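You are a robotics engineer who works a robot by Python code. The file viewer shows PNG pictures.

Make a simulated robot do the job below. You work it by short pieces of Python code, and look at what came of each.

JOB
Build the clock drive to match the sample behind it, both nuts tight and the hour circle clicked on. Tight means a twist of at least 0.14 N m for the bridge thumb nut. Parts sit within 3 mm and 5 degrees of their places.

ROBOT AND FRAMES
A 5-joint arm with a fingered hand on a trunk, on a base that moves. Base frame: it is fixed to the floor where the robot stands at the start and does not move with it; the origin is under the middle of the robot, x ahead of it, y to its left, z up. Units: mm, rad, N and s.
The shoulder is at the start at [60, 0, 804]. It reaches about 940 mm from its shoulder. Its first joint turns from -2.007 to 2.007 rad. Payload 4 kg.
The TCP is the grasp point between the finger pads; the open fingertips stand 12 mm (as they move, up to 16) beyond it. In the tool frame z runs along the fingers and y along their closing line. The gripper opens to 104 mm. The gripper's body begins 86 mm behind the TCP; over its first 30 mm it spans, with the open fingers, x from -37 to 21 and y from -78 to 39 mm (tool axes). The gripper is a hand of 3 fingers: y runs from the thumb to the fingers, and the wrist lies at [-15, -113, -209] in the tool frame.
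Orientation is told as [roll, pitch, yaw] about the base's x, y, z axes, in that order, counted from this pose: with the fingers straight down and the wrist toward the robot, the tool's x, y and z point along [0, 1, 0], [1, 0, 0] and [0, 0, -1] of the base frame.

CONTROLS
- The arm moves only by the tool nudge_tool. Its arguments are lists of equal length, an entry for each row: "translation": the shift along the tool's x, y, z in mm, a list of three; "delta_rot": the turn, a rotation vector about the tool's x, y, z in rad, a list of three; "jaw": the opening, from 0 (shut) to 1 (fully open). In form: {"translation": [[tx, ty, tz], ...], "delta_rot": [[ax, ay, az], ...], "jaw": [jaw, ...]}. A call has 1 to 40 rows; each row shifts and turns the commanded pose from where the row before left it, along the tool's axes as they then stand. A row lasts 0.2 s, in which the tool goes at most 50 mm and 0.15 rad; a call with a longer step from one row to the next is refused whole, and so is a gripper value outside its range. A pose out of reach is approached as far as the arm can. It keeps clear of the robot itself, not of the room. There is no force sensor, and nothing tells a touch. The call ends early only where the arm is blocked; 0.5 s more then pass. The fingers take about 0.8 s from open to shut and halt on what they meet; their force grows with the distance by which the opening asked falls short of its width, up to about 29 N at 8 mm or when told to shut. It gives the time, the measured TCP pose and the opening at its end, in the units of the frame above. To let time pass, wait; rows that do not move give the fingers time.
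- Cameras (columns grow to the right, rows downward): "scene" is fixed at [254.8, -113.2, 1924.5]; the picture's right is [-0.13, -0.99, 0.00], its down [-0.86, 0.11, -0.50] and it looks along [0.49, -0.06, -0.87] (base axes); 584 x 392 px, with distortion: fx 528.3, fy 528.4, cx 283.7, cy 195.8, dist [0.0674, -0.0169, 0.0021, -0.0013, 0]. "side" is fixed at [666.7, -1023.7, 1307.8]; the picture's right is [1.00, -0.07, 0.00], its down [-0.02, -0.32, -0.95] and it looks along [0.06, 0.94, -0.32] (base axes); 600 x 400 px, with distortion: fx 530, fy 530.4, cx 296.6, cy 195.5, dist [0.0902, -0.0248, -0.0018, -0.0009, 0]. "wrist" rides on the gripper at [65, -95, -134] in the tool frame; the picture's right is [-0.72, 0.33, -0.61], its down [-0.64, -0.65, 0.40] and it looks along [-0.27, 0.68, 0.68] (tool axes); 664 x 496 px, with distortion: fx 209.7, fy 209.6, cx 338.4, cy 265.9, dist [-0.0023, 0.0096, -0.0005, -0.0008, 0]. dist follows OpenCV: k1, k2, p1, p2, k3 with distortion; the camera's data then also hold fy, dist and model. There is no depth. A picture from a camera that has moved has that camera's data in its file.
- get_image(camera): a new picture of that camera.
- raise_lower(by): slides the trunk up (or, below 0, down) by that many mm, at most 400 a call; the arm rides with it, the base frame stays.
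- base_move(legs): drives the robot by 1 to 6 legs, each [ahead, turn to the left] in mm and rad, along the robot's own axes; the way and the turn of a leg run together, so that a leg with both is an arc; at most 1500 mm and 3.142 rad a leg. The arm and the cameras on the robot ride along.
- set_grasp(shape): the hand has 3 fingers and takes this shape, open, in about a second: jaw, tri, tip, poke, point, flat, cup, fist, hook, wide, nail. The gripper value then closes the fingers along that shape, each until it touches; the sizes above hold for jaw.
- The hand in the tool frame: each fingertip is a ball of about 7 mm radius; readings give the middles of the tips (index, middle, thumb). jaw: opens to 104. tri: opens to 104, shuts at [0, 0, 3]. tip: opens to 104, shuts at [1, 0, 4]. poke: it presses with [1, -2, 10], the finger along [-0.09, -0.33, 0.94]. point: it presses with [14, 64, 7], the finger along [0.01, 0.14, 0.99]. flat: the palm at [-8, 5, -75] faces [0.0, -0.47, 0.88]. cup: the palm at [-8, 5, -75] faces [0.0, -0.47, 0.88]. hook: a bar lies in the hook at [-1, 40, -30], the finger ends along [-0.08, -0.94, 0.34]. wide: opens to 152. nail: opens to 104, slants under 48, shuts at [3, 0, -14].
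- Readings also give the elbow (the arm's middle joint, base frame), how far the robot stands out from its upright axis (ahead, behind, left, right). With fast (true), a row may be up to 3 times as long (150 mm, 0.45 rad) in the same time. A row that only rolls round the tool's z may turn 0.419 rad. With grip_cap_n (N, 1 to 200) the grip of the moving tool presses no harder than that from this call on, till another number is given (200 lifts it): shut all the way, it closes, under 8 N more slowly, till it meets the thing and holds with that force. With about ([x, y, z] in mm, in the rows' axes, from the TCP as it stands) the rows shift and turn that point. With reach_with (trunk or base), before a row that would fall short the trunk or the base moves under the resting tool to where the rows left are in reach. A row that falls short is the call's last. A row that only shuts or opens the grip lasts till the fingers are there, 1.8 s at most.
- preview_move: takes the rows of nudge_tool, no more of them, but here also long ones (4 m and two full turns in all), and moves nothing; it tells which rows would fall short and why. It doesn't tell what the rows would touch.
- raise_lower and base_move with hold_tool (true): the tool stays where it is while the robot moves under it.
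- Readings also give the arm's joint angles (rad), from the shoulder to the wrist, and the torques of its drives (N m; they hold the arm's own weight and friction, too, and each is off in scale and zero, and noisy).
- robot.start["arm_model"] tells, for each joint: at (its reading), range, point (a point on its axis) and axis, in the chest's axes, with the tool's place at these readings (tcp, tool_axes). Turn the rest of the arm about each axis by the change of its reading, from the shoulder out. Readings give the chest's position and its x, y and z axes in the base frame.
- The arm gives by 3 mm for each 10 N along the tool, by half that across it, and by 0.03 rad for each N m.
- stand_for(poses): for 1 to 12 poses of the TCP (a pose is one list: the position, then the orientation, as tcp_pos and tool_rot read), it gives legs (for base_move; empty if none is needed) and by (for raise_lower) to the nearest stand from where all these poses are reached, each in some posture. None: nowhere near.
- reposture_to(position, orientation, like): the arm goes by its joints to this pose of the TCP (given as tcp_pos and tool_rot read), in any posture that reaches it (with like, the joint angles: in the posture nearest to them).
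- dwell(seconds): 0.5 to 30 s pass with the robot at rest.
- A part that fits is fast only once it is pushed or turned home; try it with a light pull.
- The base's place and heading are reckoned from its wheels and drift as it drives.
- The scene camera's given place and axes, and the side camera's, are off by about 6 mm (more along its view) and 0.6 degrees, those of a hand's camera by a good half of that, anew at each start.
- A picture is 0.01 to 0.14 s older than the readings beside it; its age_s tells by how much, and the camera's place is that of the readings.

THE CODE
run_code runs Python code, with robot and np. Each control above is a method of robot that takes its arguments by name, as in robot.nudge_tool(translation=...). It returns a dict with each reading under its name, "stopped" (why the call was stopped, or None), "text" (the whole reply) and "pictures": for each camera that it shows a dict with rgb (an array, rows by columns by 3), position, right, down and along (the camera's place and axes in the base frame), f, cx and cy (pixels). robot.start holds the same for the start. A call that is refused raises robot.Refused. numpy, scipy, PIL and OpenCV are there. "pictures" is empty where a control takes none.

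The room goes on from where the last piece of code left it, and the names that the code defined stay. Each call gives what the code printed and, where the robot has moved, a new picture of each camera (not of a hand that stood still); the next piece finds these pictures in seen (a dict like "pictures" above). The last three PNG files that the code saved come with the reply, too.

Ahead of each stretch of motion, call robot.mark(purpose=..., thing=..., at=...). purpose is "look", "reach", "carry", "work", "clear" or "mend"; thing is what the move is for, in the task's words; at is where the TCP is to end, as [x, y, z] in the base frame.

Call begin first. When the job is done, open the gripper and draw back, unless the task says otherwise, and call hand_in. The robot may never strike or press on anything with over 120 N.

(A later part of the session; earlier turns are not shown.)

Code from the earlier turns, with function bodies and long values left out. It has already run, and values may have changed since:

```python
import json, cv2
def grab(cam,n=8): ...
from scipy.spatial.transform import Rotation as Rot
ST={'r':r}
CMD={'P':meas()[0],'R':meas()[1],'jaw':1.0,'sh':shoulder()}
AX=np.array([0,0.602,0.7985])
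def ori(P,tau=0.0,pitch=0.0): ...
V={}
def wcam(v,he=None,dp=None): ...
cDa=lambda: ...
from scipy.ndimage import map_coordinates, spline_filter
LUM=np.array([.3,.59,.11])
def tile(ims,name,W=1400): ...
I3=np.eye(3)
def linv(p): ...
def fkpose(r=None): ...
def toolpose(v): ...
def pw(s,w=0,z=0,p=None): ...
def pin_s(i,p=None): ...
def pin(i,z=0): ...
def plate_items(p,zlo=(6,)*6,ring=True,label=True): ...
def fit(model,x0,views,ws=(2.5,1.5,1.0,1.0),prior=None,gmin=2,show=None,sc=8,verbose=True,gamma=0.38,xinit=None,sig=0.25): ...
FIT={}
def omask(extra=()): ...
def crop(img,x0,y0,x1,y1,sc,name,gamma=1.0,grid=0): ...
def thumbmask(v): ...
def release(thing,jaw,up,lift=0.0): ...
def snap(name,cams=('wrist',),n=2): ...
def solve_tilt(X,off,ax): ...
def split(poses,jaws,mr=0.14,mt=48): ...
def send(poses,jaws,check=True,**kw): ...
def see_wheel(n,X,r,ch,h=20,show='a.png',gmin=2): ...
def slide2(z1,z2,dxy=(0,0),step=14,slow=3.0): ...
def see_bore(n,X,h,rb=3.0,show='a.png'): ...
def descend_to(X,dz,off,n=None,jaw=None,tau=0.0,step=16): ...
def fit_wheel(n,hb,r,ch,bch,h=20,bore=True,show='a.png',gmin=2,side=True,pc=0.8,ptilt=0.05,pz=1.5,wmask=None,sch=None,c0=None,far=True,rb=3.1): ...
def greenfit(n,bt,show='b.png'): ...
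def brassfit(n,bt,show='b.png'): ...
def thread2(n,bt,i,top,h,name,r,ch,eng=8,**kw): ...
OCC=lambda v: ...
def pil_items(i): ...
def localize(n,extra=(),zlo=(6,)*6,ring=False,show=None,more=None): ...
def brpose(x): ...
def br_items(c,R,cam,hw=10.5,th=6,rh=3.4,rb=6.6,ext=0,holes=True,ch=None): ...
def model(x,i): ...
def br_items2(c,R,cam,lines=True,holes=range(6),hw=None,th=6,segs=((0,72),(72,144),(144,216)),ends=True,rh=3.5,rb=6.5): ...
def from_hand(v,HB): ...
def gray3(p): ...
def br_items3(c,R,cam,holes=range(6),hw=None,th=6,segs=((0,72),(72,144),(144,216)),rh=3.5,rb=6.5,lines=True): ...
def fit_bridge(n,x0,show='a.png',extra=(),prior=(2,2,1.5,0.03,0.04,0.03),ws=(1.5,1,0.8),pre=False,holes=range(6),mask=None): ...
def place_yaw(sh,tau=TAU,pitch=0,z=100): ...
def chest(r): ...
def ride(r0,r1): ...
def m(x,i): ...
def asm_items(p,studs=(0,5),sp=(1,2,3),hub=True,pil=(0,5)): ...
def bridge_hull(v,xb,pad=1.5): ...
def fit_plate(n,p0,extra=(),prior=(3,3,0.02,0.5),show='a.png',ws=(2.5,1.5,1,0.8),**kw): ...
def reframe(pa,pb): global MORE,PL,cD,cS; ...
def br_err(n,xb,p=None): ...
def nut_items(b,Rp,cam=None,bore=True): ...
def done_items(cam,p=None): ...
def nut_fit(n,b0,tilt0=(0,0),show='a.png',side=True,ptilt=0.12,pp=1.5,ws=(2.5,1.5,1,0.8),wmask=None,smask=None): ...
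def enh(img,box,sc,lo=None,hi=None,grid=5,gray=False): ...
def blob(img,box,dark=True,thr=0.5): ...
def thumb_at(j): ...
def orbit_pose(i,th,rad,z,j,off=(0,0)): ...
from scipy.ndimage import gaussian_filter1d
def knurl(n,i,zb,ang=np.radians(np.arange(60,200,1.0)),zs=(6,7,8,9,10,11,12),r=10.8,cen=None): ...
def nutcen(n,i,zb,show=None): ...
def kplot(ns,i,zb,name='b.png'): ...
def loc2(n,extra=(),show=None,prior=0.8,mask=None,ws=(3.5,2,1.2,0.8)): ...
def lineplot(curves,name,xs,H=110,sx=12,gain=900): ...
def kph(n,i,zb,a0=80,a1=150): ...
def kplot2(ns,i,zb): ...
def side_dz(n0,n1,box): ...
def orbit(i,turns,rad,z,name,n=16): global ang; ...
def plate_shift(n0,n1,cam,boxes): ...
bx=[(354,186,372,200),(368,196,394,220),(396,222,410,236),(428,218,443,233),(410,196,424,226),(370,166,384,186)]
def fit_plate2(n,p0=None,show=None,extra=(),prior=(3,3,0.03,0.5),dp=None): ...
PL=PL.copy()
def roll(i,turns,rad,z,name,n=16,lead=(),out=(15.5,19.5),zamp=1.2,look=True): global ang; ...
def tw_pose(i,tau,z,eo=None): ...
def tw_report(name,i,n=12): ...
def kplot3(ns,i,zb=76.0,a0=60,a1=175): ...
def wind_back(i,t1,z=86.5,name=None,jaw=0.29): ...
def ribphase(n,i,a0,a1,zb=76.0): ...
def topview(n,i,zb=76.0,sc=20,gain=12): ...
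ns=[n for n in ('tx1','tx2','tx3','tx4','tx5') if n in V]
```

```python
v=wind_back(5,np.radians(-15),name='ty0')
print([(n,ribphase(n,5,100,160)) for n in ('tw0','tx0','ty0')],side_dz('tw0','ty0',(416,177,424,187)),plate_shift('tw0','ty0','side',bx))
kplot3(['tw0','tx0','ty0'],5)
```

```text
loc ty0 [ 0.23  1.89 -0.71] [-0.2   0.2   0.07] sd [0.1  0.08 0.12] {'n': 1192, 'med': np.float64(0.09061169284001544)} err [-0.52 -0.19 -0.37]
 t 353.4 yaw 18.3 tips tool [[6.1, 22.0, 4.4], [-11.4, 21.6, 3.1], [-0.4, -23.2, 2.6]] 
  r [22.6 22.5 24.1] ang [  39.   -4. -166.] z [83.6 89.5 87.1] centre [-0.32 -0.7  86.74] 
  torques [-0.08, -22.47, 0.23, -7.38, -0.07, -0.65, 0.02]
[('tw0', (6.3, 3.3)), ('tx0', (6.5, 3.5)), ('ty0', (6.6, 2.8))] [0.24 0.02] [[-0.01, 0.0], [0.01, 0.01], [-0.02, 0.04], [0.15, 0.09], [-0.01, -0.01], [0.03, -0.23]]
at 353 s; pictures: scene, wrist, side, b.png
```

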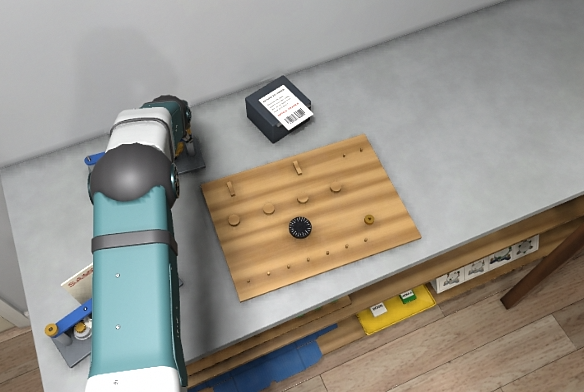

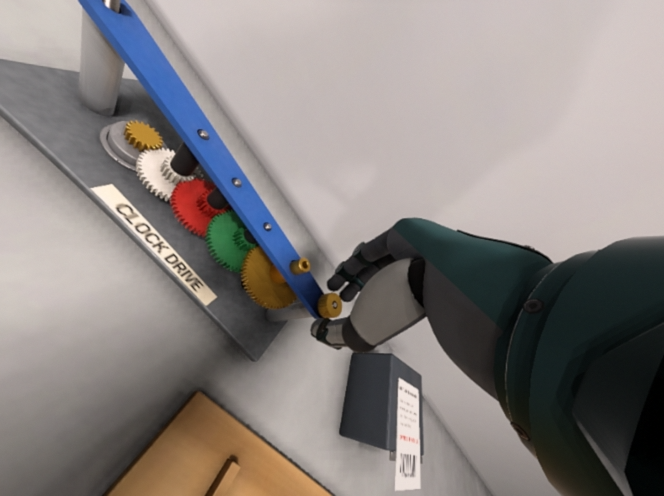

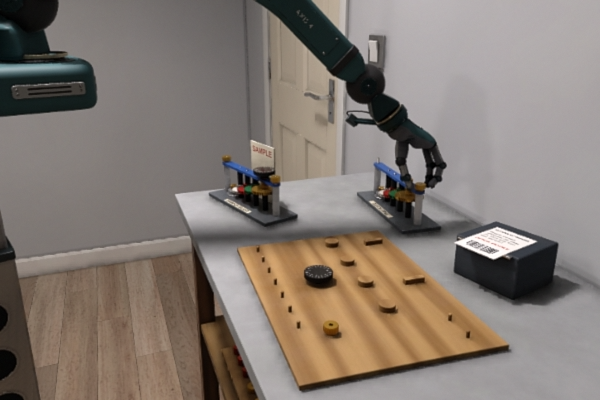

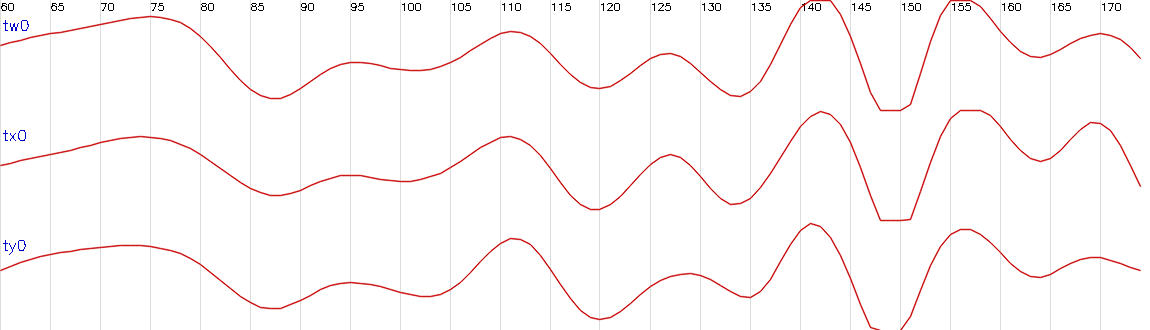

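```python
AM=robot.start['arm_model']
def joint_frames(r):
    q=np.array(r['joint angles'])-np.array(AM['at']); Rm=np.eye(3); t=np.zeros(3); out=[]
    Rc=np.array(r['chest axes']).T; pc=np.array(r['chest position'])
    for j in range(7):
        a=np.array(AM['axis'][j]); p=np.array(AM['point'][j])
        if np.linalg.norm(a)<0.5: continue
        a=Rm@a/np.linalg.norm(a); p=Rm@p+t; out.append((Rc@a,pc+Rc@p)); Rj=Rot.from_rotvec(a*q[j]).as_matrix(); Rm=Rj@Rm; t=Rj@(t-p)+p
    return out
for n in ['nu5','nv4','nv5','nv6','tw0','tw1','tw2','tw3','tw4','tw5','tw6','tw7','tx0','tx1','tx2','tx3','tx4','tx5','ty0']:
    v=V[n]; Pc,Rc=v['cmd']; P,R=toolpose(v); e=np.degrees(Rot.from_matrix(Rc.T@R).as_rotvec()); P3,R3=fkpose(v['r']); e3=np.degrees(Rot.from_matrix(Rc.T@R3).as_rotvec())
    print(n,'rot err',e.round(2),'about AX %.2f'%(e@AX),'fk %.2f'%(e3@AX),'J7',v['r']['joint angles'][6],'tq',[v['r']['joint torques'][k] for k in (0,1,3,5,6)])
```

```text
nu5 rot err [-0.09  0.11  0.13] about AX 0.17 fk 0.20 J7 0.003 tq [0.07, -22.85, -7.4, -0.86, 0.02]
nv4 rot err [-0.35  0.11  0.09] about AX 0.14 fk 0.13 J7 0.002 tq [0.07, -23.53, -7.55, -0.83, 0.06]
nv5 rot err [-0.14  0.09  0.14] about AX 0.16 fk 0.17 J7 0.002 tq [0.38, -22.44, -7.58, -0.71, 0.07]
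nv6 rot err [-0.28  0.03 -0.08] about AX -0.04 fk -0.06 J7 -0.002 tq [0.02, -22.59, -7.49, -0.65, 0.06]
tw0 rot err [-0.21 -0.01  0.11] about AX 0.08 fk 0.07 J7 -0.417 tq [0.27, -22.37, -7.35, -0.68, 0.08]
tw1 rot err [-0.15  0.01  0.1 ] about AX 0.09 fk 0.17 J7 -0.415 tq [0.18, -21.44, -6.39, -0.25, 0.04]
tw2 rot err [-0.09  0.15  0.2 ] about AX 0.26 fk 0.17 J7 -0.281 tq [0.68, -22.48, -7.3, -0.78, 0.04]
tw3 rot err [-0.16 -0.12 -0.14] about AX -0.18 fk -0.13 J7 -0.145 tq [1.33, -22.99, -7.73, -1.11, -0.02]
tw4 rot err [-0.39 -0.01  0.01] about AX 0.00 fk 0.09 J7 0.002 tq [2.46, -23.67, -7.81, -0.75, -0.04]
tw5 rot err [-0.06 -0.06 -0.06] about AX -0.08 fk -0.11 J7 0.143 tq [3.28, -24.55, -7.79, -1.19, 0.01]
tw6 rot err [-0.28 -0.03 -0.19] about AX -0.17 fk -0.12 J7 0.283 tq [3.24, -23.96, -7.61, -1.27, 0.05]
tw7 rot err [-0.44  0.17 -0.08] about AX 0.04 fk 0.09 J7 0.421 tq [2.47, -23.32, -8.02, -1.16, 0.07]
tx0 rot err [-0.33 -0.13  0.08] about AX -0.02 fk -0.06 J7 -0.419 tq [-0.17, -22.68, -6.84, -0.67, 0.08]
tx1 rot err [-0.21  0.03  0.11] about AX 0.11 fk 0.15 J7 -0.415 tq [0.75, -23.79, -7.45, -1.12, 0.01]
tx2 rot err [-0.33  0.17  0.26] about AX 0.31 fk 0.18 J7 -0.253 tq [1.47, -23.12, -6.81, -0.85, -0.06]
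tx3 rot err [-0.31  0.01 -0.07] about AX -0.05 fk -0.07 J7 -0.087 tq [2.01, -23.16, -7.02, -0.94, 0.07]
tx4 rot err [-0.28  0.09  0.05] about AX 0.10 fk 0.07 J7 0.089 tq [1.81, -23.9, -8.22, -1.05, 0.09]
tx5 rot err [-0.04  0.13  0.14] about AX 0.19 fk 0.21 J7 0.262 tq [2.32, -24.37, -7.76, -1.17, 0.06]
ty0 rot err [-0.19 -0.09  0.09] about AX 0.02 fk -0.01 J7 -0.421 tq [-0.08, -22.47, -7.38, -0.65, 0.02]
at 353 s; pictures: none, as the robot has not moved
```

```python
V['ty0']['wrist']=grab('wrist',60); V['ty0']['side']=grab('side',60)
from scipy.ndimage import gaussian_filter
def sideview(n,i,zb=76.0,sc=14,gain=6,a0=75,a1=185):
    v=V[n]; c=nutcen(n,i,zb); cam=wcam(v); g=linv(v['wrist'])@LUM
    A,Z=np.meshgrid(np.radians(np.arange(a0,a1,0.25)),np.arange(15,2,-1/sc))
    p=cam.proj(c+np.c_[10.8*np.cos(A.ravel()),10.8*np.sin(A.ravel()),Z.ravel()]); im=np.log(np.maximum(map_coordinates(g,[p[:,1],p[:,0]],order=3),0.1)).reshape(A.shape)
    im=im-gaussian_filter(im,(0,30)); out=np.repeat(np.clip(128+im*gain*100,0,255).astype(np.uint8)[...,None],3,2); cv2.putText(out,n,(5,20),0,0.6,(255,255,0),1); return out
ns=('tw0','tx0','ty0')
tile([topview(n,5,76,sc=18,gain=9) for n in ns]+[sideview(n,5) for n in ns]+[enh(V[n]['side']['avg'],(412,178,428,193),27,gray=True,hi=150) for n in ns],'a.png',W=1400)
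```

```text
at 353 s; pictures: a.png
```

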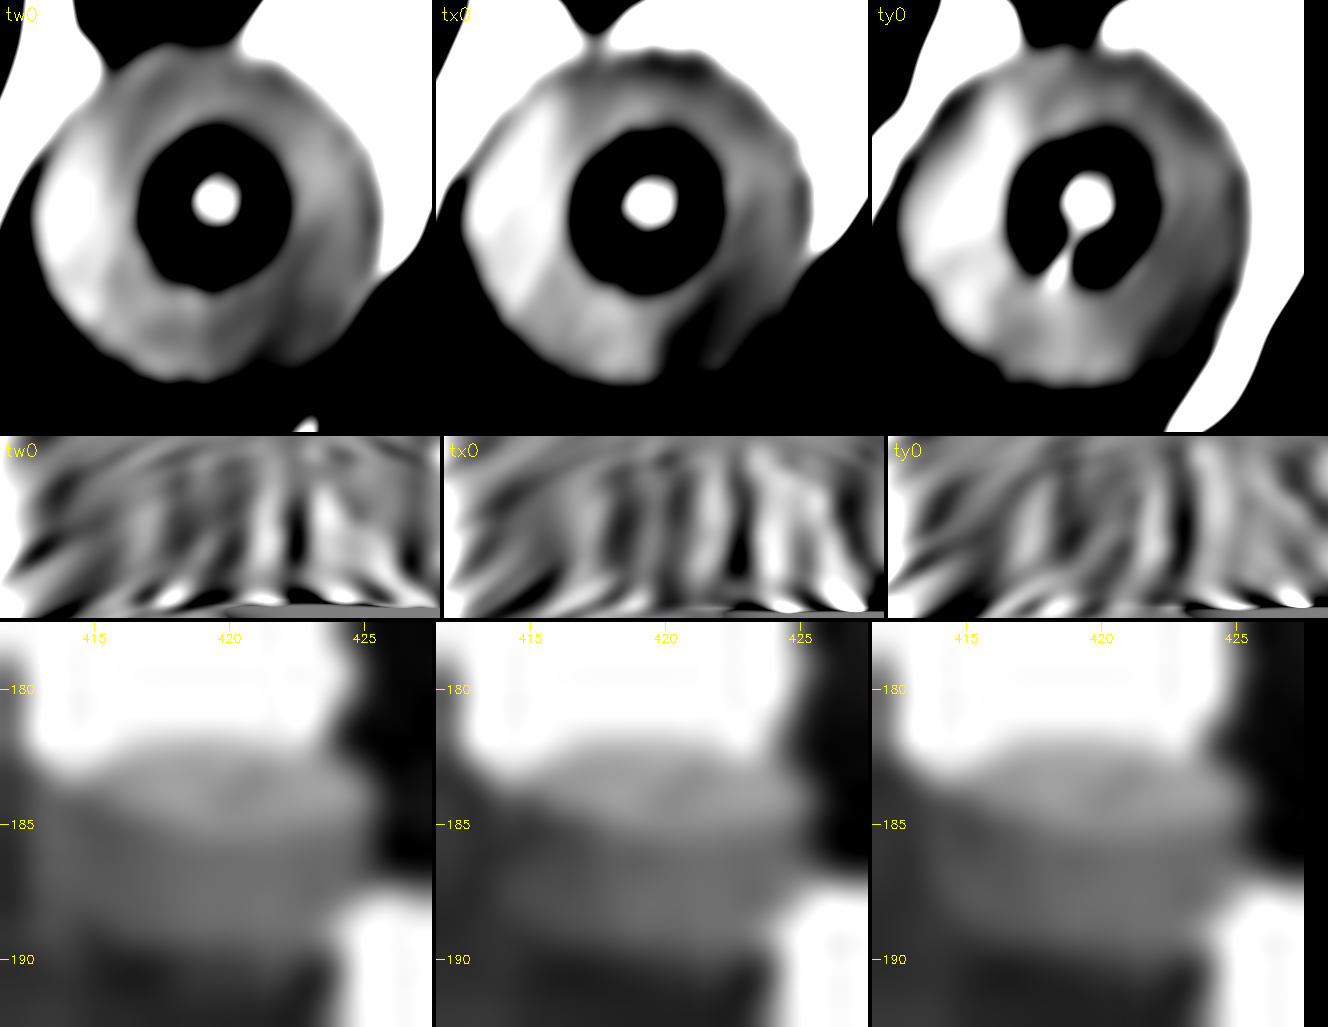

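```python
def twist_est(r):
    q=r['joint torques']; f=(q[0]-0.1)/0.73; return round(((q[6]-0.05)+0.0376*f)/0.8,3)
print('earlier',[(n,twist_est(V[n]['r'])) for n in ['tw0','tw1','tw2','tw3','tw4','tw5','tw6','tw7','tx0','tx1','tx2','tx3','tx4','tx5','ty0']])
EO2=np.array([-0.3,0.3,-0.7])
robot.mark(purpose='work',thing='thumb nut',at=tw_pose(5,np.radians(12),86.0)[0].round().tolist())
p=tw_pose(5,np.radians(-14),85.8)
send([p,p,p],[0.2,0.0,0.0],check=False,quiet=True,grip_cap_n=200); CMD['tau']=np.radians(-14)
v=tw_report('ty1',5,n=8); print('  M',twist_est(v['r']))
for k,t in enumerate([-6,0,6,12]):
    t0=np.degrees(CMD['tau'])
    send([tw_pose(5,np.radians((t+t0)/2),86.2),tw_pose(5,np.radians(t),86.4)],[0.0]*2,check=False,quiet=True); CMD['tau']=np.radians(t)
    v=tw_report(f'ty{k+2}',5); print('  M',twist_est(v['r']))
    if abs(v['r']['fingertips'][2][0])>7: break
ns=[n for n in ('ty1','ty2','ty3','ty4','ty5') if n in V]
kplot3(['ty0']+ns,5,a0=50,a1=160)
tile([enh(V[n]['wrist']['avg'],(305,278,360,335),8,hi=150) for n in ns],'a.png',W=1400)
print(plate_shift('nv3',ns[-1],'side',bx))
```

```text
earlier [('tw0', 0.048), ('tw1', -0.007), ('tw2', 0.025), ('tw3', -0.008), ('tw4', 0.039), ('tw5', 0.155), ('tw6', 0.202), ('tw7', 0.178), ('tx0', 0.02), ('tx1', -0.008), ('tx2', -0.049), ('tx3', 0.148), ('tx4', 0.16), ('tx5', 0.155), ('ty0', -0.049)]
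loc ty1 [ 1.08  0.82 -1.52] [-0.21  0.15  0.08] sd [0.1  0.09 0.12] {'n': 1195, 'med': np.float64(0.0864471516172284)} err [-0.19  0.48 -1.16]
 t 355.3 yaw 17.2 tips tool [[4.7, 14.3, 4.2], [-11.2, 12.9, 2.8], [0.6, -14.7, 1.6]] 
  r [15.9 15.  15.3] ang [  44.  -14. -178.] z [82.9 88.1 86.5] centre [ 0.11  0.17 85.34] 
  torques [0.93, -24.38, 0.38, -7.64, -0.04, -1.09, -0.06]
  M -0.084
loc ty2 [-0.06  0.25 -0.39] [-0.13  0.21  0.03] sd [0.09 0.1  0.13] {'n': 1290, 'med': np.float64(0.07745253700203736)} err [-1.21  1.11 -1.66]
 t 356.2 yaw 6.5 tips tool [[9.2, 7.6, 2.4], [-11.6, 11.1, 3.6], [-2.5, -13.3, 1.4]] 
  r [14.5 12.7 14.5] ang [  70.  -32. -179.] z [85.3 86.3 87.7] centre [-0.93  0.8  85.44] 
  torques [0.86, -24.27, 0.34, -8.17, -0.08, -1.09, -0.02]
  M -0.039
loc ty3 [ 4.2   0.93 -0.62] [-0.67  0.02  1.27] sd [0.1  0.3  0.15] {'n': 1168, 'med': np.float64(0.16707560617346962)} err [8.17 2.77 0.92]
 t 357.2 yaw -0.5 tips tool [[5.2, 5.3, 3.5], [-11.3, 7.0, 3.3], [7.0, 0.9, -1.9]] 
  r [17.1 16.4 15.4] ang [ 37. -22.  53.] z [88.1 88.5 93.4] centre [ 8.56  2.44 88.05] 
  torques [3.58, -21.77, 0.36, -5.48, -0.05, 0.39, -0.14]
  M -0.013
loc ty4 [ 4.25  1.48 -2.7 ] [-0.34  0.22  0.68] sd [0.16 0.52 0.27] {'n': 1058, 'med': np.float64(1.1294805781373491)} err [ 9.72  1.28 -1.16]
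 t 358.1 yaw -9.9 tips tool [[6.0, 5.7, 4.1], [-9.0, 4.1, 2.7], [5.2, 1.3, -1.3]] 
  r [19.  14.  14.7] ang [ 27. -25.  34.] z [86.4 86.2 91.7] centre [10.06  0.97 85.94] 
  torques [0.58, -19.24, 0.23, -3.34, -0.03, 1.32, -0.16]
  M -0.232
loc ty5 [ 2.83  0.16 -6.74] [-0.08  0.24 -0.23] sd [0.13 0.21 0.24] {'n': 389, 'med': np.float64(0.3370564682157187)} err [ 7.69 -0.53 -4.86]
 t 359.0 yaw -18.5 tips tool [[6.0, 5.7, 4.1], [-9.0, 4.1, 2.7], [3.1, 1.5, -0.8]] 
  r [16.9 12.5 11.2] ang [ 20. -40.  18.] z [83.6 81.8 87.8] centre [ 8.   -0.83 82.24] 
  torques [-1.08, -20.3, 0.4, -3.28, -0.05, 0.78, -0.01]
  M -0.151
[[0.97, 0.54], [-0.67, 0.76], [-2.37, 1.22], [-2.02, 1.37], [-2.09, 0.55], [1.3, 0.89]]
at 359 s; pictures: scene, wrist, side, b.png, a.png
```

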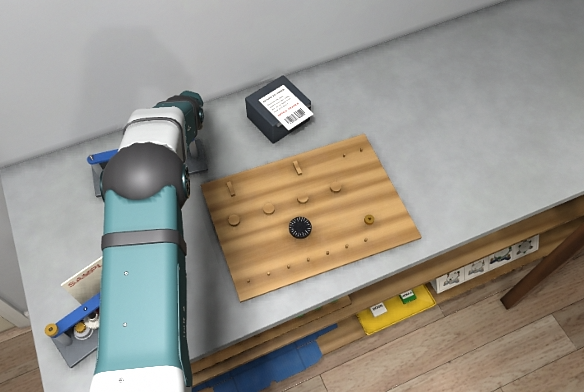

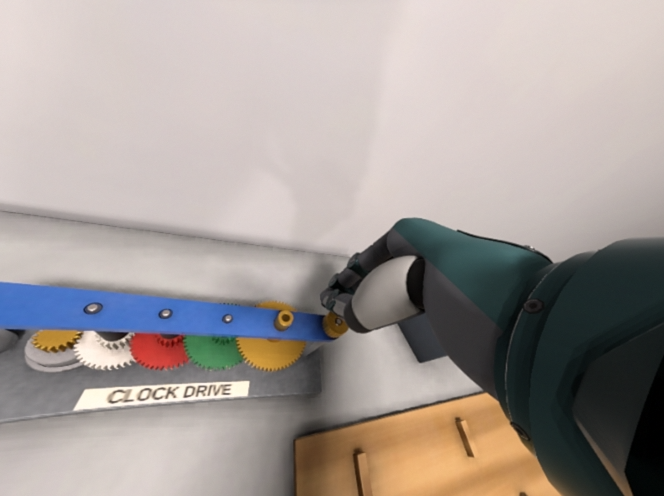

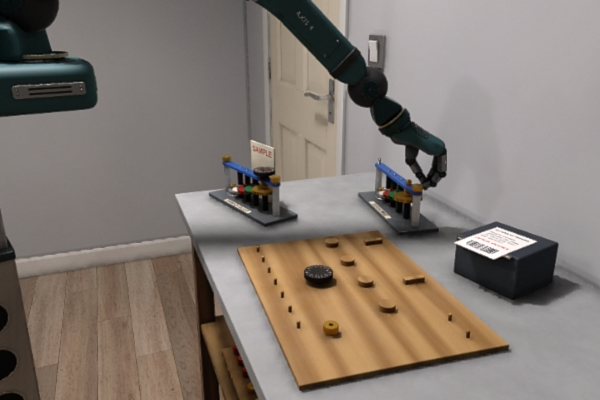

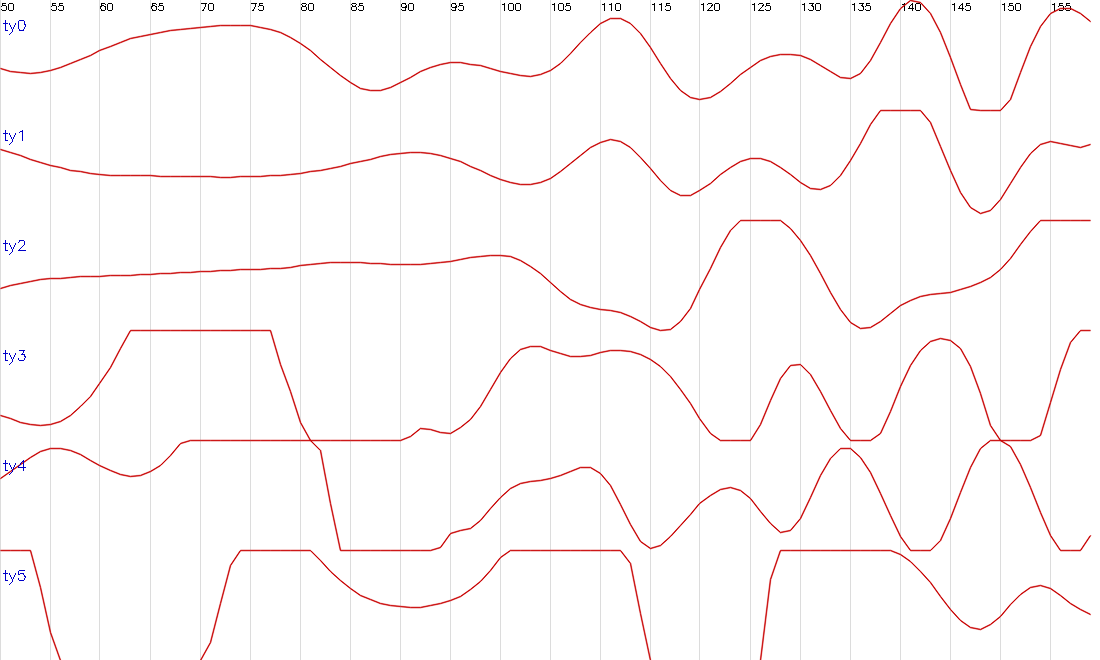

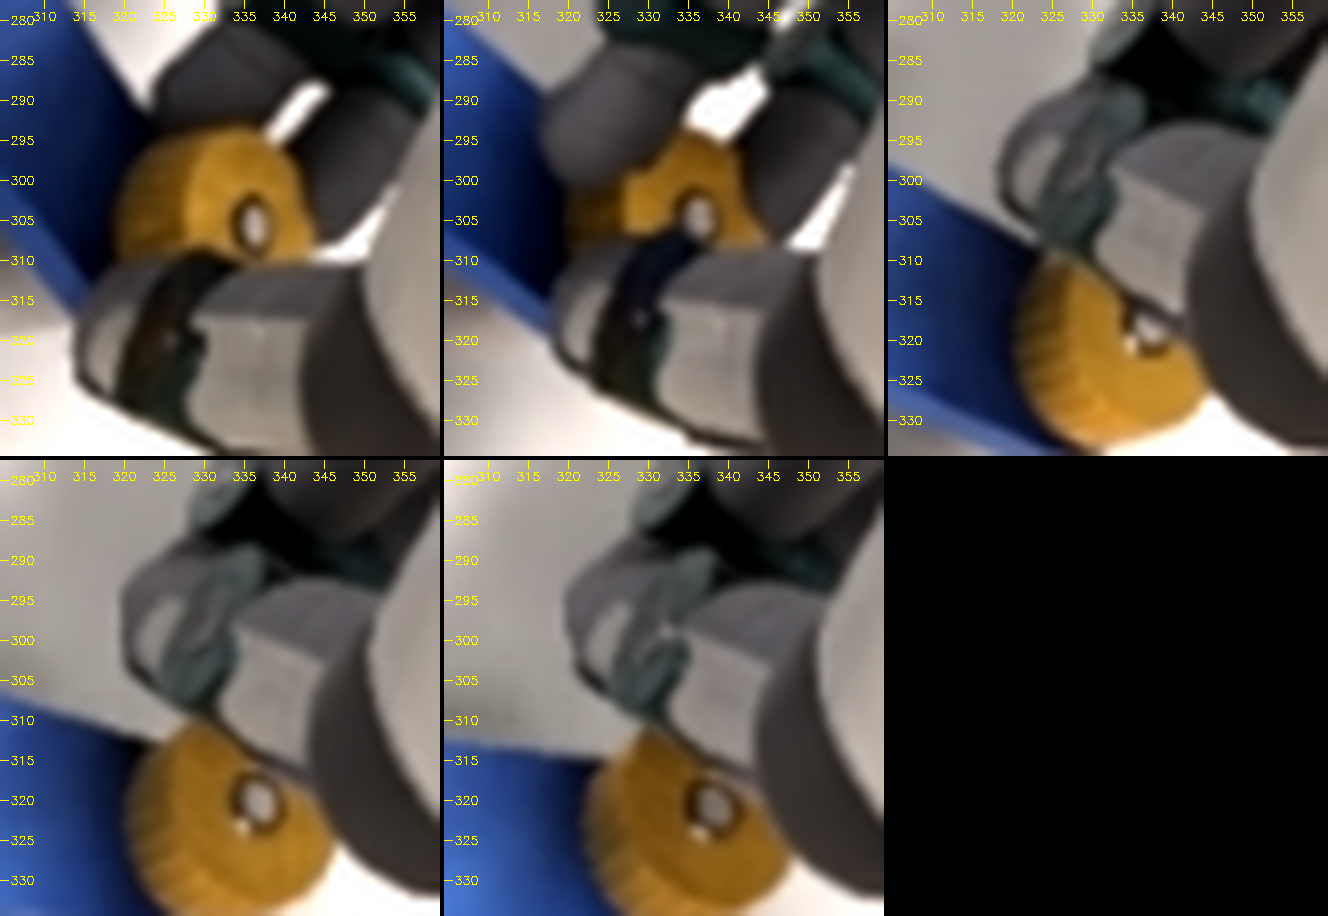

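```python
v=snap('tz0',('wrist','side','scene'),n=12)
tile([crop(V[n]['side']['avg'],350,140,450,240,7,None,0.7,10) for n in ('ty1','tz0')]+[enh(V[n]['side']['avg'],(400,160,445,200),10) for n in ('ty2','ty3','tz0')],'a.png',W=1420)
for n in ('ty2','ty3','ty4','tz0'): print(n,plate_shift('ty1',n,'side',bx+[(372,158,386,168)]),toolpose(V[n])[0]-V[n]['cmd'][0])
print(ST['r']['text'])
```

```text
ty2 [[-0.0, 0.01], [0.06, 0.02], [-0.1, 0.36], [0.74, 0.52], [0.08, -0.0], [-0.0, 0.03], [-0.0, 0.06]] [-1.15  0.86 -1.27]
ty3 [[0.83, 0.55], [-0.05, 0.7], [-0.89, 1.5], [0.04, 1.72], [-0.82, 0.52], [1.17, 0.82], [0.99, 0.56]] [3.98 1.85 1.53]
ty4 [[0.93, 0.55], [-0.45, 0.71], [-1.26, 2.53], [-0.29, 2.19], [-1.64, 0.46], [1.25, 0.91], [1.09, 0.6]] [ 5.46 -0.19  1.54]
tz0 [[0.97, 0.54], [-0.61, 0.77], [-1.01, 3.11], [-0.75, 2.19], [-2.15, 0.45], [1.27, 0.97], [1.18, 0.65]] [ 4.86 -0.69  1.88]
time_s: 359.0
tcp_pos: [1015.5, 13.5, 963.9]
tool_rot: [0.213, -0.008, -0.319]
gripper_width: 0.7
shape: jaw
fingertips: [[6.0, 5.7, 4.1], [-9.0, 4.1, 2.7], [3.1, 1.5, -0.8]]
joint angles: [0.604, 1.25, 0.0, 1.103, 0.0, 0.103, 0.339]
joint torques: [-1.08, -20.3, 0.4, -3.28, -0.05, 0.78, -0.01]
elbow: [610.7, 7.6, 1388.5]
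joints allow a turn about the tool's z of: [0.0, 0.0]
trunk travel left (down, up): [-831.0, 159.0]
robot x, y, heading: [223.1, -3.4, 0.554]
stands out: [711.0, 286.0, 326.0, 456.0]
chest position: [225.8, -7.8, 1318.6]
chest axes: [[0.8499, 0.527, -0.0006], [-0.527, 0.8499, 0.0006], [0.0008, -0.0002, 1.0]]
at 359 s; pictures: a.png
```

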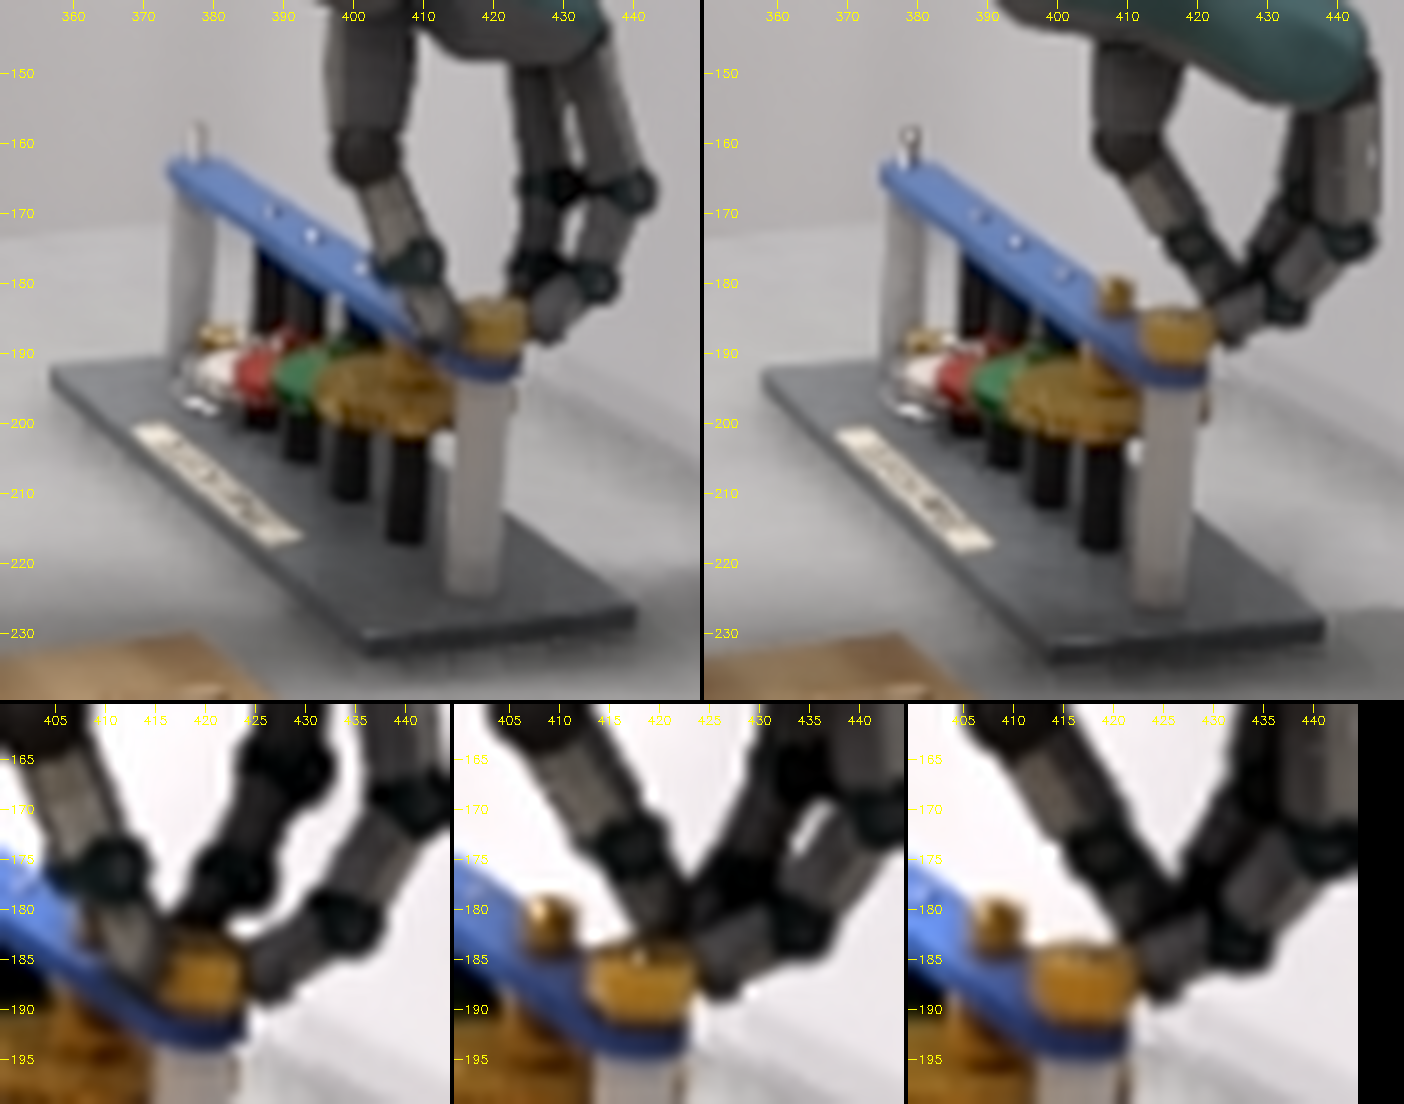

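```python
P0=CMD['P'].copy(); t0=CMD['tau']
H=tw_pose(5,np.radians(-6),110)[0]+[-3,-4,0]
robot.mark(purpose='mend',thing='thumb nut',at=H.round().tolist())
ps=[(P0+[6,0,0.5],t0,0),(P0+[11,0,3],t0,0),(P0+[12,0,12],t0,0),(P0+[10,0,22],np.radians(9),0.05),(0.5*(P0+[10,0,24])+0.5*H,np.radians(5),0.2),(H,np.radians(1),0.3),(H,np.radians(-3),0.32),(H,np.radians(-6),0.32)]
send([(p,ori(p,t)) for p,t,j in ps],[j for p,t,j in ps],grip_cap_n=20); CMD['tau']=np.radians(-6)
v=snap('tz1',('wrist','side','scene'),n=12); print(v['r']['fingertips'],v['r']['joint torques'])
print(plate_shift('ty1','tz1','side',bx+[(372,158,386,168)]))
p=PL.copy(); p[0]+=2.5; p[1]-=6; p[2]-=np.radians(2.0)
pz=fit_plate2('tz1',p,show='a.png',dp=np.r_[0.4,0.6,-0.7,np.radians([-0.13,0.28,0.0])])
```

```text
t 361.0 tcp [1006.2   11.4  986. ] err [-0.34 -0.21  0.09] rot err(deg) [-0.32  0.04  0.26] w 33.2 stop None
[[6.0, 23.5, 3.7], [-11.1, 23.5, 5.1], [-0.4, -25.2, 3.5]] [-0.38, -23.06, 0.27, -7.2, -0.07, -0.79, 0.04]
[[0.98, 0.54], [-0.62, 0.73], [-2.66, 1.58], [-1.31, 1.63], [-2.14, 0.49], [1.27, 0.97], [1.2, 0.66]]
tz1 plate yaw 8.48 z 872.75 pin0 moved [ 1.67 -4.25] pin5 moved [-7.45 -5.81] {'n': 1076, 'med': np.float64(0.08233360026860784)}
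at 361 s; pictures: scene, wrist, side, a.png
```

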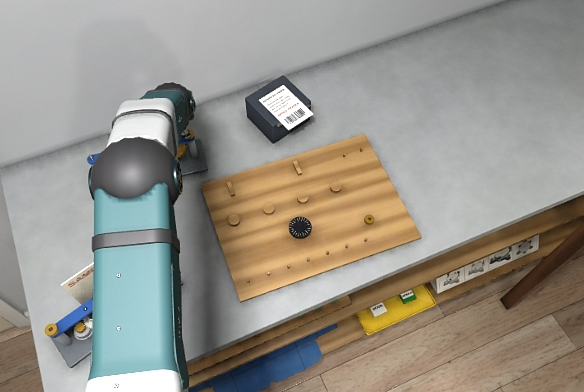

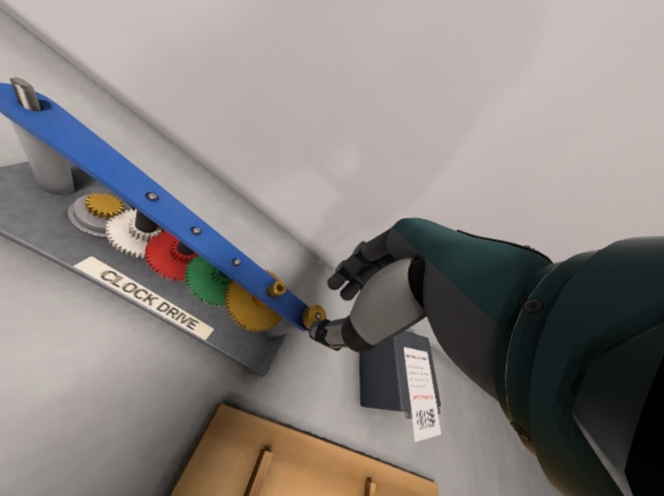

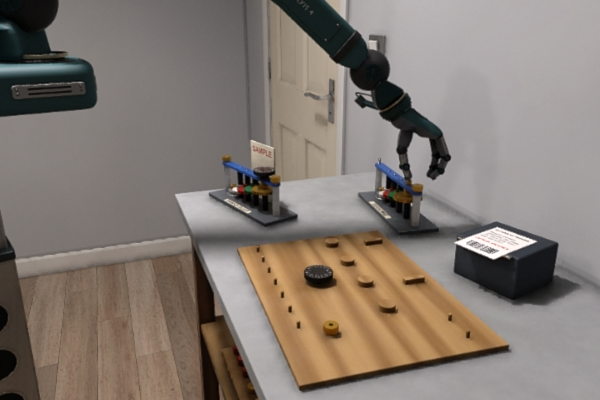

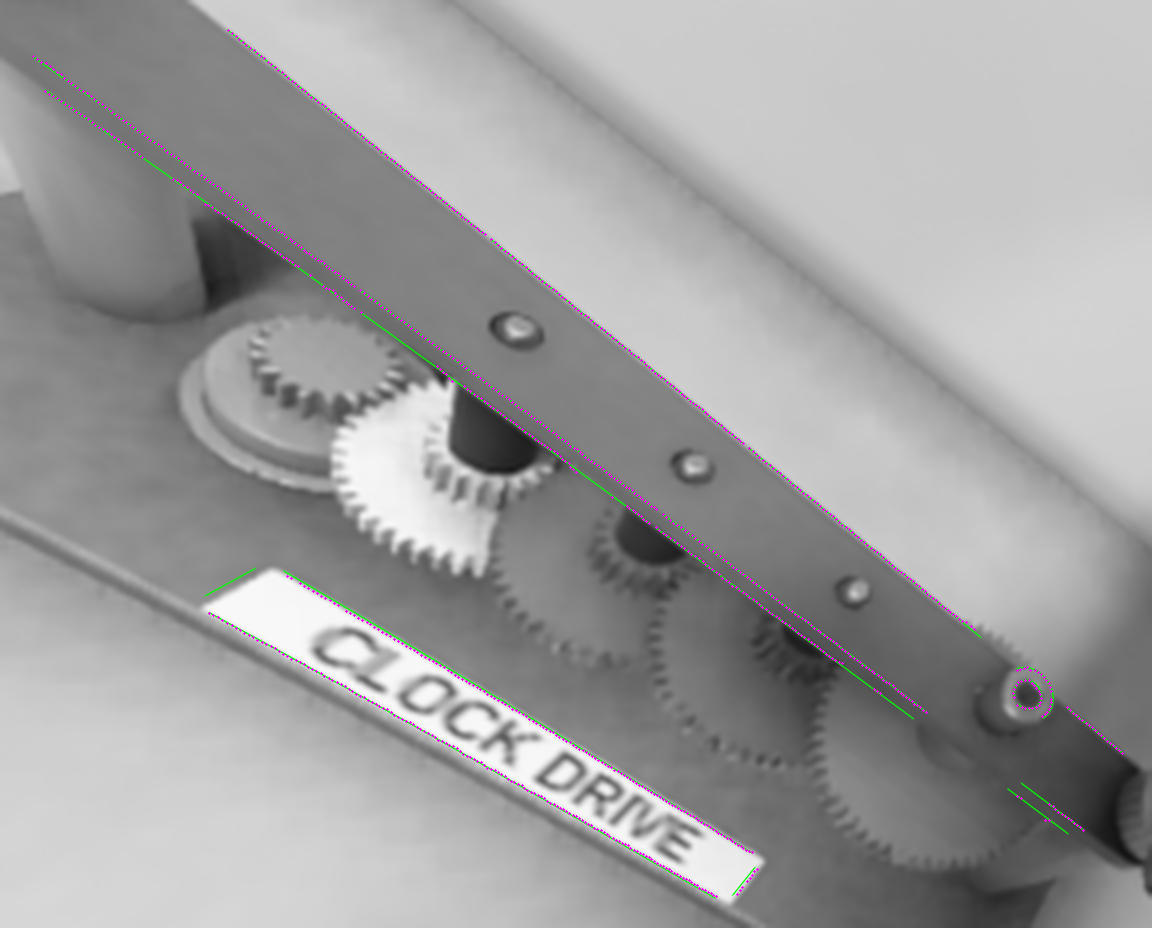

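```python
_done=done_items
def done_items(cam,p=None,nuts=(5,)):
    p=PL if p is None else p; it=_done(cam,p)
    for i in (1,2,3): it.append((pw(pin_s(i),0,0,p),I3,3.55,70,76.1,'top',LUM))
    it.append((pw(0,0,0,p),I3,8,3,45,'sides',None))
    return it
def fit_plate3(n,p0,show=None,nut=None,extra=(),prior=(3,3,0.03,0.4)):
    """plate pose in the arm's frame; the camera's small turn is free"""
    v=V[n]; mk=lambda x:np.r_[x[:4],PL[4:]]; camf=lambda x:wcam(v,None,np.r_[0,0,0,x[4:7]]); c0=camf(np.zeros(7))
    def model(x,i):
        it=done_items(c0,mk(x))
        if nut is not None: it+=[(pw(pin_s(nut),0,76,mk(x)),I3,10.8,4,14,'top',None),(pw(pin_s(nut),0,76,mk(x)),I3,3.2,4,14,'top',LUM)]
        return it
    x,sd=fit(model,np.r_[p0[:4],0,0,0],[(camf,gray3(v['wrist']),omask(extra) if nut is None else (lambda q:omask(extra)(q)|(thumbmask(v)(q)&(np.linalg.norm(q-c0.proj(pw(pin_s(nut),0,90,p0)),axis=1)<15))))],ws=(4,3,2,1.2,0.8),prior=list(prior)+[0.003]*3,gmin=1.5,verbose=False,show=show,sc=4)
    p=mk(x); print(n,'yaw',np.degrees(x[2]).round(2),'z',x[3].round(2),'pin0',pw(0,0,0,p)[:2],'pin4',pw(172,0,0,p)[:2],'pin5',pw(216,0,0,p)[:2],'cam turn',np.degrees(x[4:]),FIT); return p
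for n in ('nv6','tw0','tx0','ty0'): fit_plate3(n,PL,nut=5)
print('PL',pin(0),pin(4),pin(5))
pz2=fit_plate3('tz1',pz,show='a.png',nut=5)
cd=cDa()
for nm,s,w,z in (('stud0',0,0,84),('pil5',216,0,35),('label',108,-37,0)): print(nm,cd.proj(pw(s,w,z,np.r_[pz2[:3],PL[3:]]))-cd.proj(pw(s,w,z)))
```

```text
nv6 yaw 10.98 z 873.04 pin0 [968.68 224.7 ] pin4 [1001.43   55.85] pin5 [1009.81   12.65] cam turn [ 0.06  0.5  -0.01] {'n': 1408, 'med': np.float64(0.12737548079145639)}
tw0 yaw 10.88 z 872.88 pin0 [968.78 225.14] pin4 [1001.26   56.24] pin5 [1009.56   13.03] cam turn [ 0.1   0.41 -0.  ] {'n': 1410, 'med': np.float64(0.10897471695351887)}
tx0 yaw 10.77 z 873.03 pin0 [969.1  224.39] pin4 [1001.23   55.42] pin5 [1009.45   12.2 ] cam turn [-0.01  0.09  0.  ] {'n': 1392, 'med': np.float64(0.11056200216062104)}
ty0 yaw 10.75 z 872.69 pin0 [969.14 223.89] pin4 [1001.23   54.91] pin5 [1009.43   11.68] cam turn [-0.06  0.11  0.  ] {'n': 1396, 'med': np.float64(0.1093275691297432)}
PL [968.91 224.88 871.92] [1001.55   56.01  871.92] [1009.9    12.81  871.92]
tz1 yaw 8.44 z 873.11 pin0 [970.74 219.61] pin4 [995.99  49.47] pin5 [1002.45    5.95] cam turn [-0.    0.12 -0.  ] {'n': 1232, 'med': np.float64(0.1094562379759184)}
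stud0 [1.2  0.55]
pil5 [-2.57  1.25]
label [-0.9   0.72]
at 361 s; pictures: a.png
```

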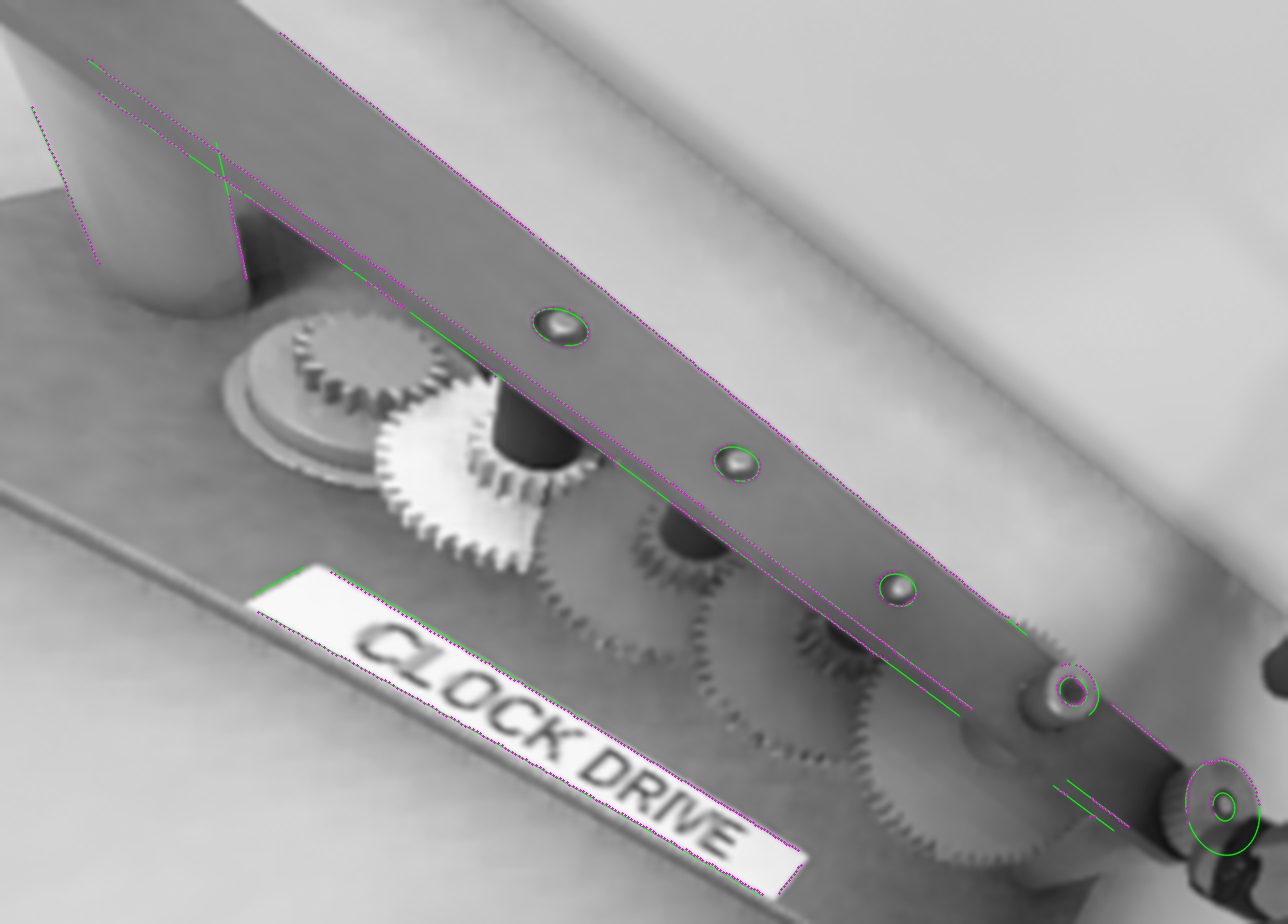

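```python
PL_old=PL.copy()
def warp_top(n,p,s0,s1,z=76.1,sc=14,w=14):
    v=V[n]; cam=wcam(v); S,Wd=np.meshgrid(np.arange(s0,s1,1/sc),np.arange(w,-w,-1/sc)); th=p[2]
    X=np.c_[p[0]+S.ravel()*np.sin(th)+Wd.ravel()*np.cos(th),p[1]-S.ravel()*np.cos(th)+Wd.ravel()*np.sin(th),np.full(S.size,p[3]+z)]
    q=cam.proj(X); im=np.stack([map_coordinates(v['wrist']['avg'][...,c],[q[:,1],q[:,0]],order=3).reshape(S.shape) for c in range(3)],2)
    im=(np.clip(im/255,0,1)**0.7*255).astype(np.uint8).copy(); cv2.putText(im,n,(5,20),0,0.6,(255,255,0),1); return im
def bridge_vs_plate(n,p0):
    v=V[n]; mk=lambda x:np.r_[x[:4],PL[4:]]; camf=lambda x:wcam(v,None,np.r_[0,0,0,x[4:7]]); c0=camf(np.zeros(11))
    def model(x,i):
        p=mk(x); it=plate_items(p,[200]*6,False)
        c=pw(108+x[8],x[7],76.1+x[10],p); R=Rot.from_euler('z',p[2]+x[9]).as_matrix()
        it+=br_items3(c,R,c0,holes=(1,2,3),th=6.1,rh=3.55,segs=((12,50),(50,100),(100,160),(184,204)))
        it=[m for m in it if m[5]!='botnear+top']
        it+=[(pw(0,0,0,p),I3,8,3,45,'sides',None),(pw(0,0,0,p),I3,3,78,88,'sides',LUM),(pw(172,0,0,p),I3,3.2,77,88,'top',LUM)]
        return it
    x,sd=fit(model,np.r_[p0[:4],np.zeros(7)],[(camf,gray3(v['wrist']),omask())],ws=(3,2,1.2,0.8),prior=[3,3,0.03,0.5]+[0.0008]*3+[1,1,0.01,0.5],gmin=1.5,verbose=False)
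    print(n,'bridge rel. plate: w at stud0 %.2f, at stud5 %.2f, s %.2f, z %.2f'%(x[7]-108*x[9],x[7]+108*x[9],x[8],x[10]),'sd',sd[7:9],FIT)
for n in ('nu3','nu7','nv6','tw0','tw1','tw2','tw3','tw4','tw5','tw7','tx0','tx1','tx3','ty0','ty1'): bridge_vs_plate(n,PL_old if not n.startswith('nu') else np.r_[968.5,224.9,np.radians(10.47),PL[3:]])
bridge_vs_plate('tz1',pz2)
tile([warp_top(n,PL_old,50,145,sc=7) for n in ('tw0','tw1','tw2','tx0','ty0')]+[crop(V[n]['wrist']['avg'],70,0,150,50,5,None,0.7,10) for n in ('tw0','tx0','ty0')],'a.png',W=1400)
```

```text
nu3 bridge rel. plate: w at stud0 -1.00, at stud5 -0.86, s -0.14, z 1.64 sd [0.1 0.1] {'n': 1230, 'med': np.float64(0.1127162158254263)}
nu7 bridge rel. plate: w at stud0 -1.05, at stud5 -0.87, s -0.04, z 1.65 sd [0.09 0.09] {'n': 1341, 'med': np.float64(0.10956781025503215)}
nv6 bridge rel. plate: w at stud0 -1.02, at stud5 -0.83, s 0.01, z 1.66 sd [0.09 0.09] {'n': 1337, 'med': np.float64(0.11585015773523673)}
tw0 bridge rel. plate: w at stud0 -1.07, at stud5 -0.94, s -0.18, z 1.27 sd [0.14 0.09] {'n': 1344, 'med': np.float64(0.1158899860367206)}
tw1 bridge rel. plate: w at stud0 -1.10, at stud5 -0.91, s -0.30, z 1.26 sd [0.13 0.09] {'n': 1365, 'med': np.float64(0.1086979069015176)}
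tw2 bridge rel. plate: w at stud0 -1.00, at stud5 -0.95, s -0.07, z 1.44 sd [0.11 0.09] {'n': 1451, 'med': np.float64(0.11315824201285907)}
tw3 bridge rel. plate: w at stud0 -1.03, at stud5 -0.85, s -0.30, z 1.57 sd [0.11 0.09] {'n': 1450, 'med': np.float64(0.09418077617681207)}
tw4 bridge rel. plate: w at stud0 -1.07, at stud5 -0.87, s -0.16, z 1.71 sd [0.1 0.1] {'n': 1310, 'med': np.float64(0.11044868986456177)}
tw5 bridge rel. plate: w at stud0 0.15, at stud5 -0.77, s -0.14, z 1.69 sd [0.09 0.09] {'n': 1317, 'med': np.float64(0.10837185609946567)}
tw7 bridge rel. plate: w at stud0 0.06, at stud5 -0.91, s -0.07, z 1.69 sd [0.09 0.1 ] {'n': 1217, 'med': np.float64(0.12433092935577313)}
tx0 bridge rel. plate: w at stud0 -0.06, at stud5 -0.98, s -0.26, z 1.32 sd [0.14 0.1 ] {'n': 1356, 'med': np.float64(0.11632899212370082)}
tx1 bridge rel. plate: w at stud0 -0.06, at stud5 -1.01, s -0.24, z 1.32 sd [0.14 0.09] {'n': 1357, 'med': np.float64(0.11124230857553555)}
tx3 bridge rel. plate: w at stud0 0.00, at stud5 -0.92, s -0.12, z 1.55 sd [0.1  0.09] {'n': 1371, 'med': np.float64(0.0911092430319888)}
ty0 bridge rel. plate: w at stud0 -0.13, at stud5 -1.12, s -0.11, z 1.43 sd [0.14 0.1 ] {'n': 1358, 'med': np.float64(0.1116120192088306)}
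ty1 bridge rel. plate: w at stud0 0.07, at stud5 -0.93, s -0.18, z 1.32 sd [0.13 0.09] {'n': 1368, 'med': np.float64(0.11198929671589067)}
tz1 bridge rel. plate: w at stud0 -0.06, at stud5 -0.98, s -0.05, z 1.63 sd [0.11 0.1 ] {'n': 1209, 'med': np.float64(0.09989795764521153)}
at 361 s; pictures: a.png
```

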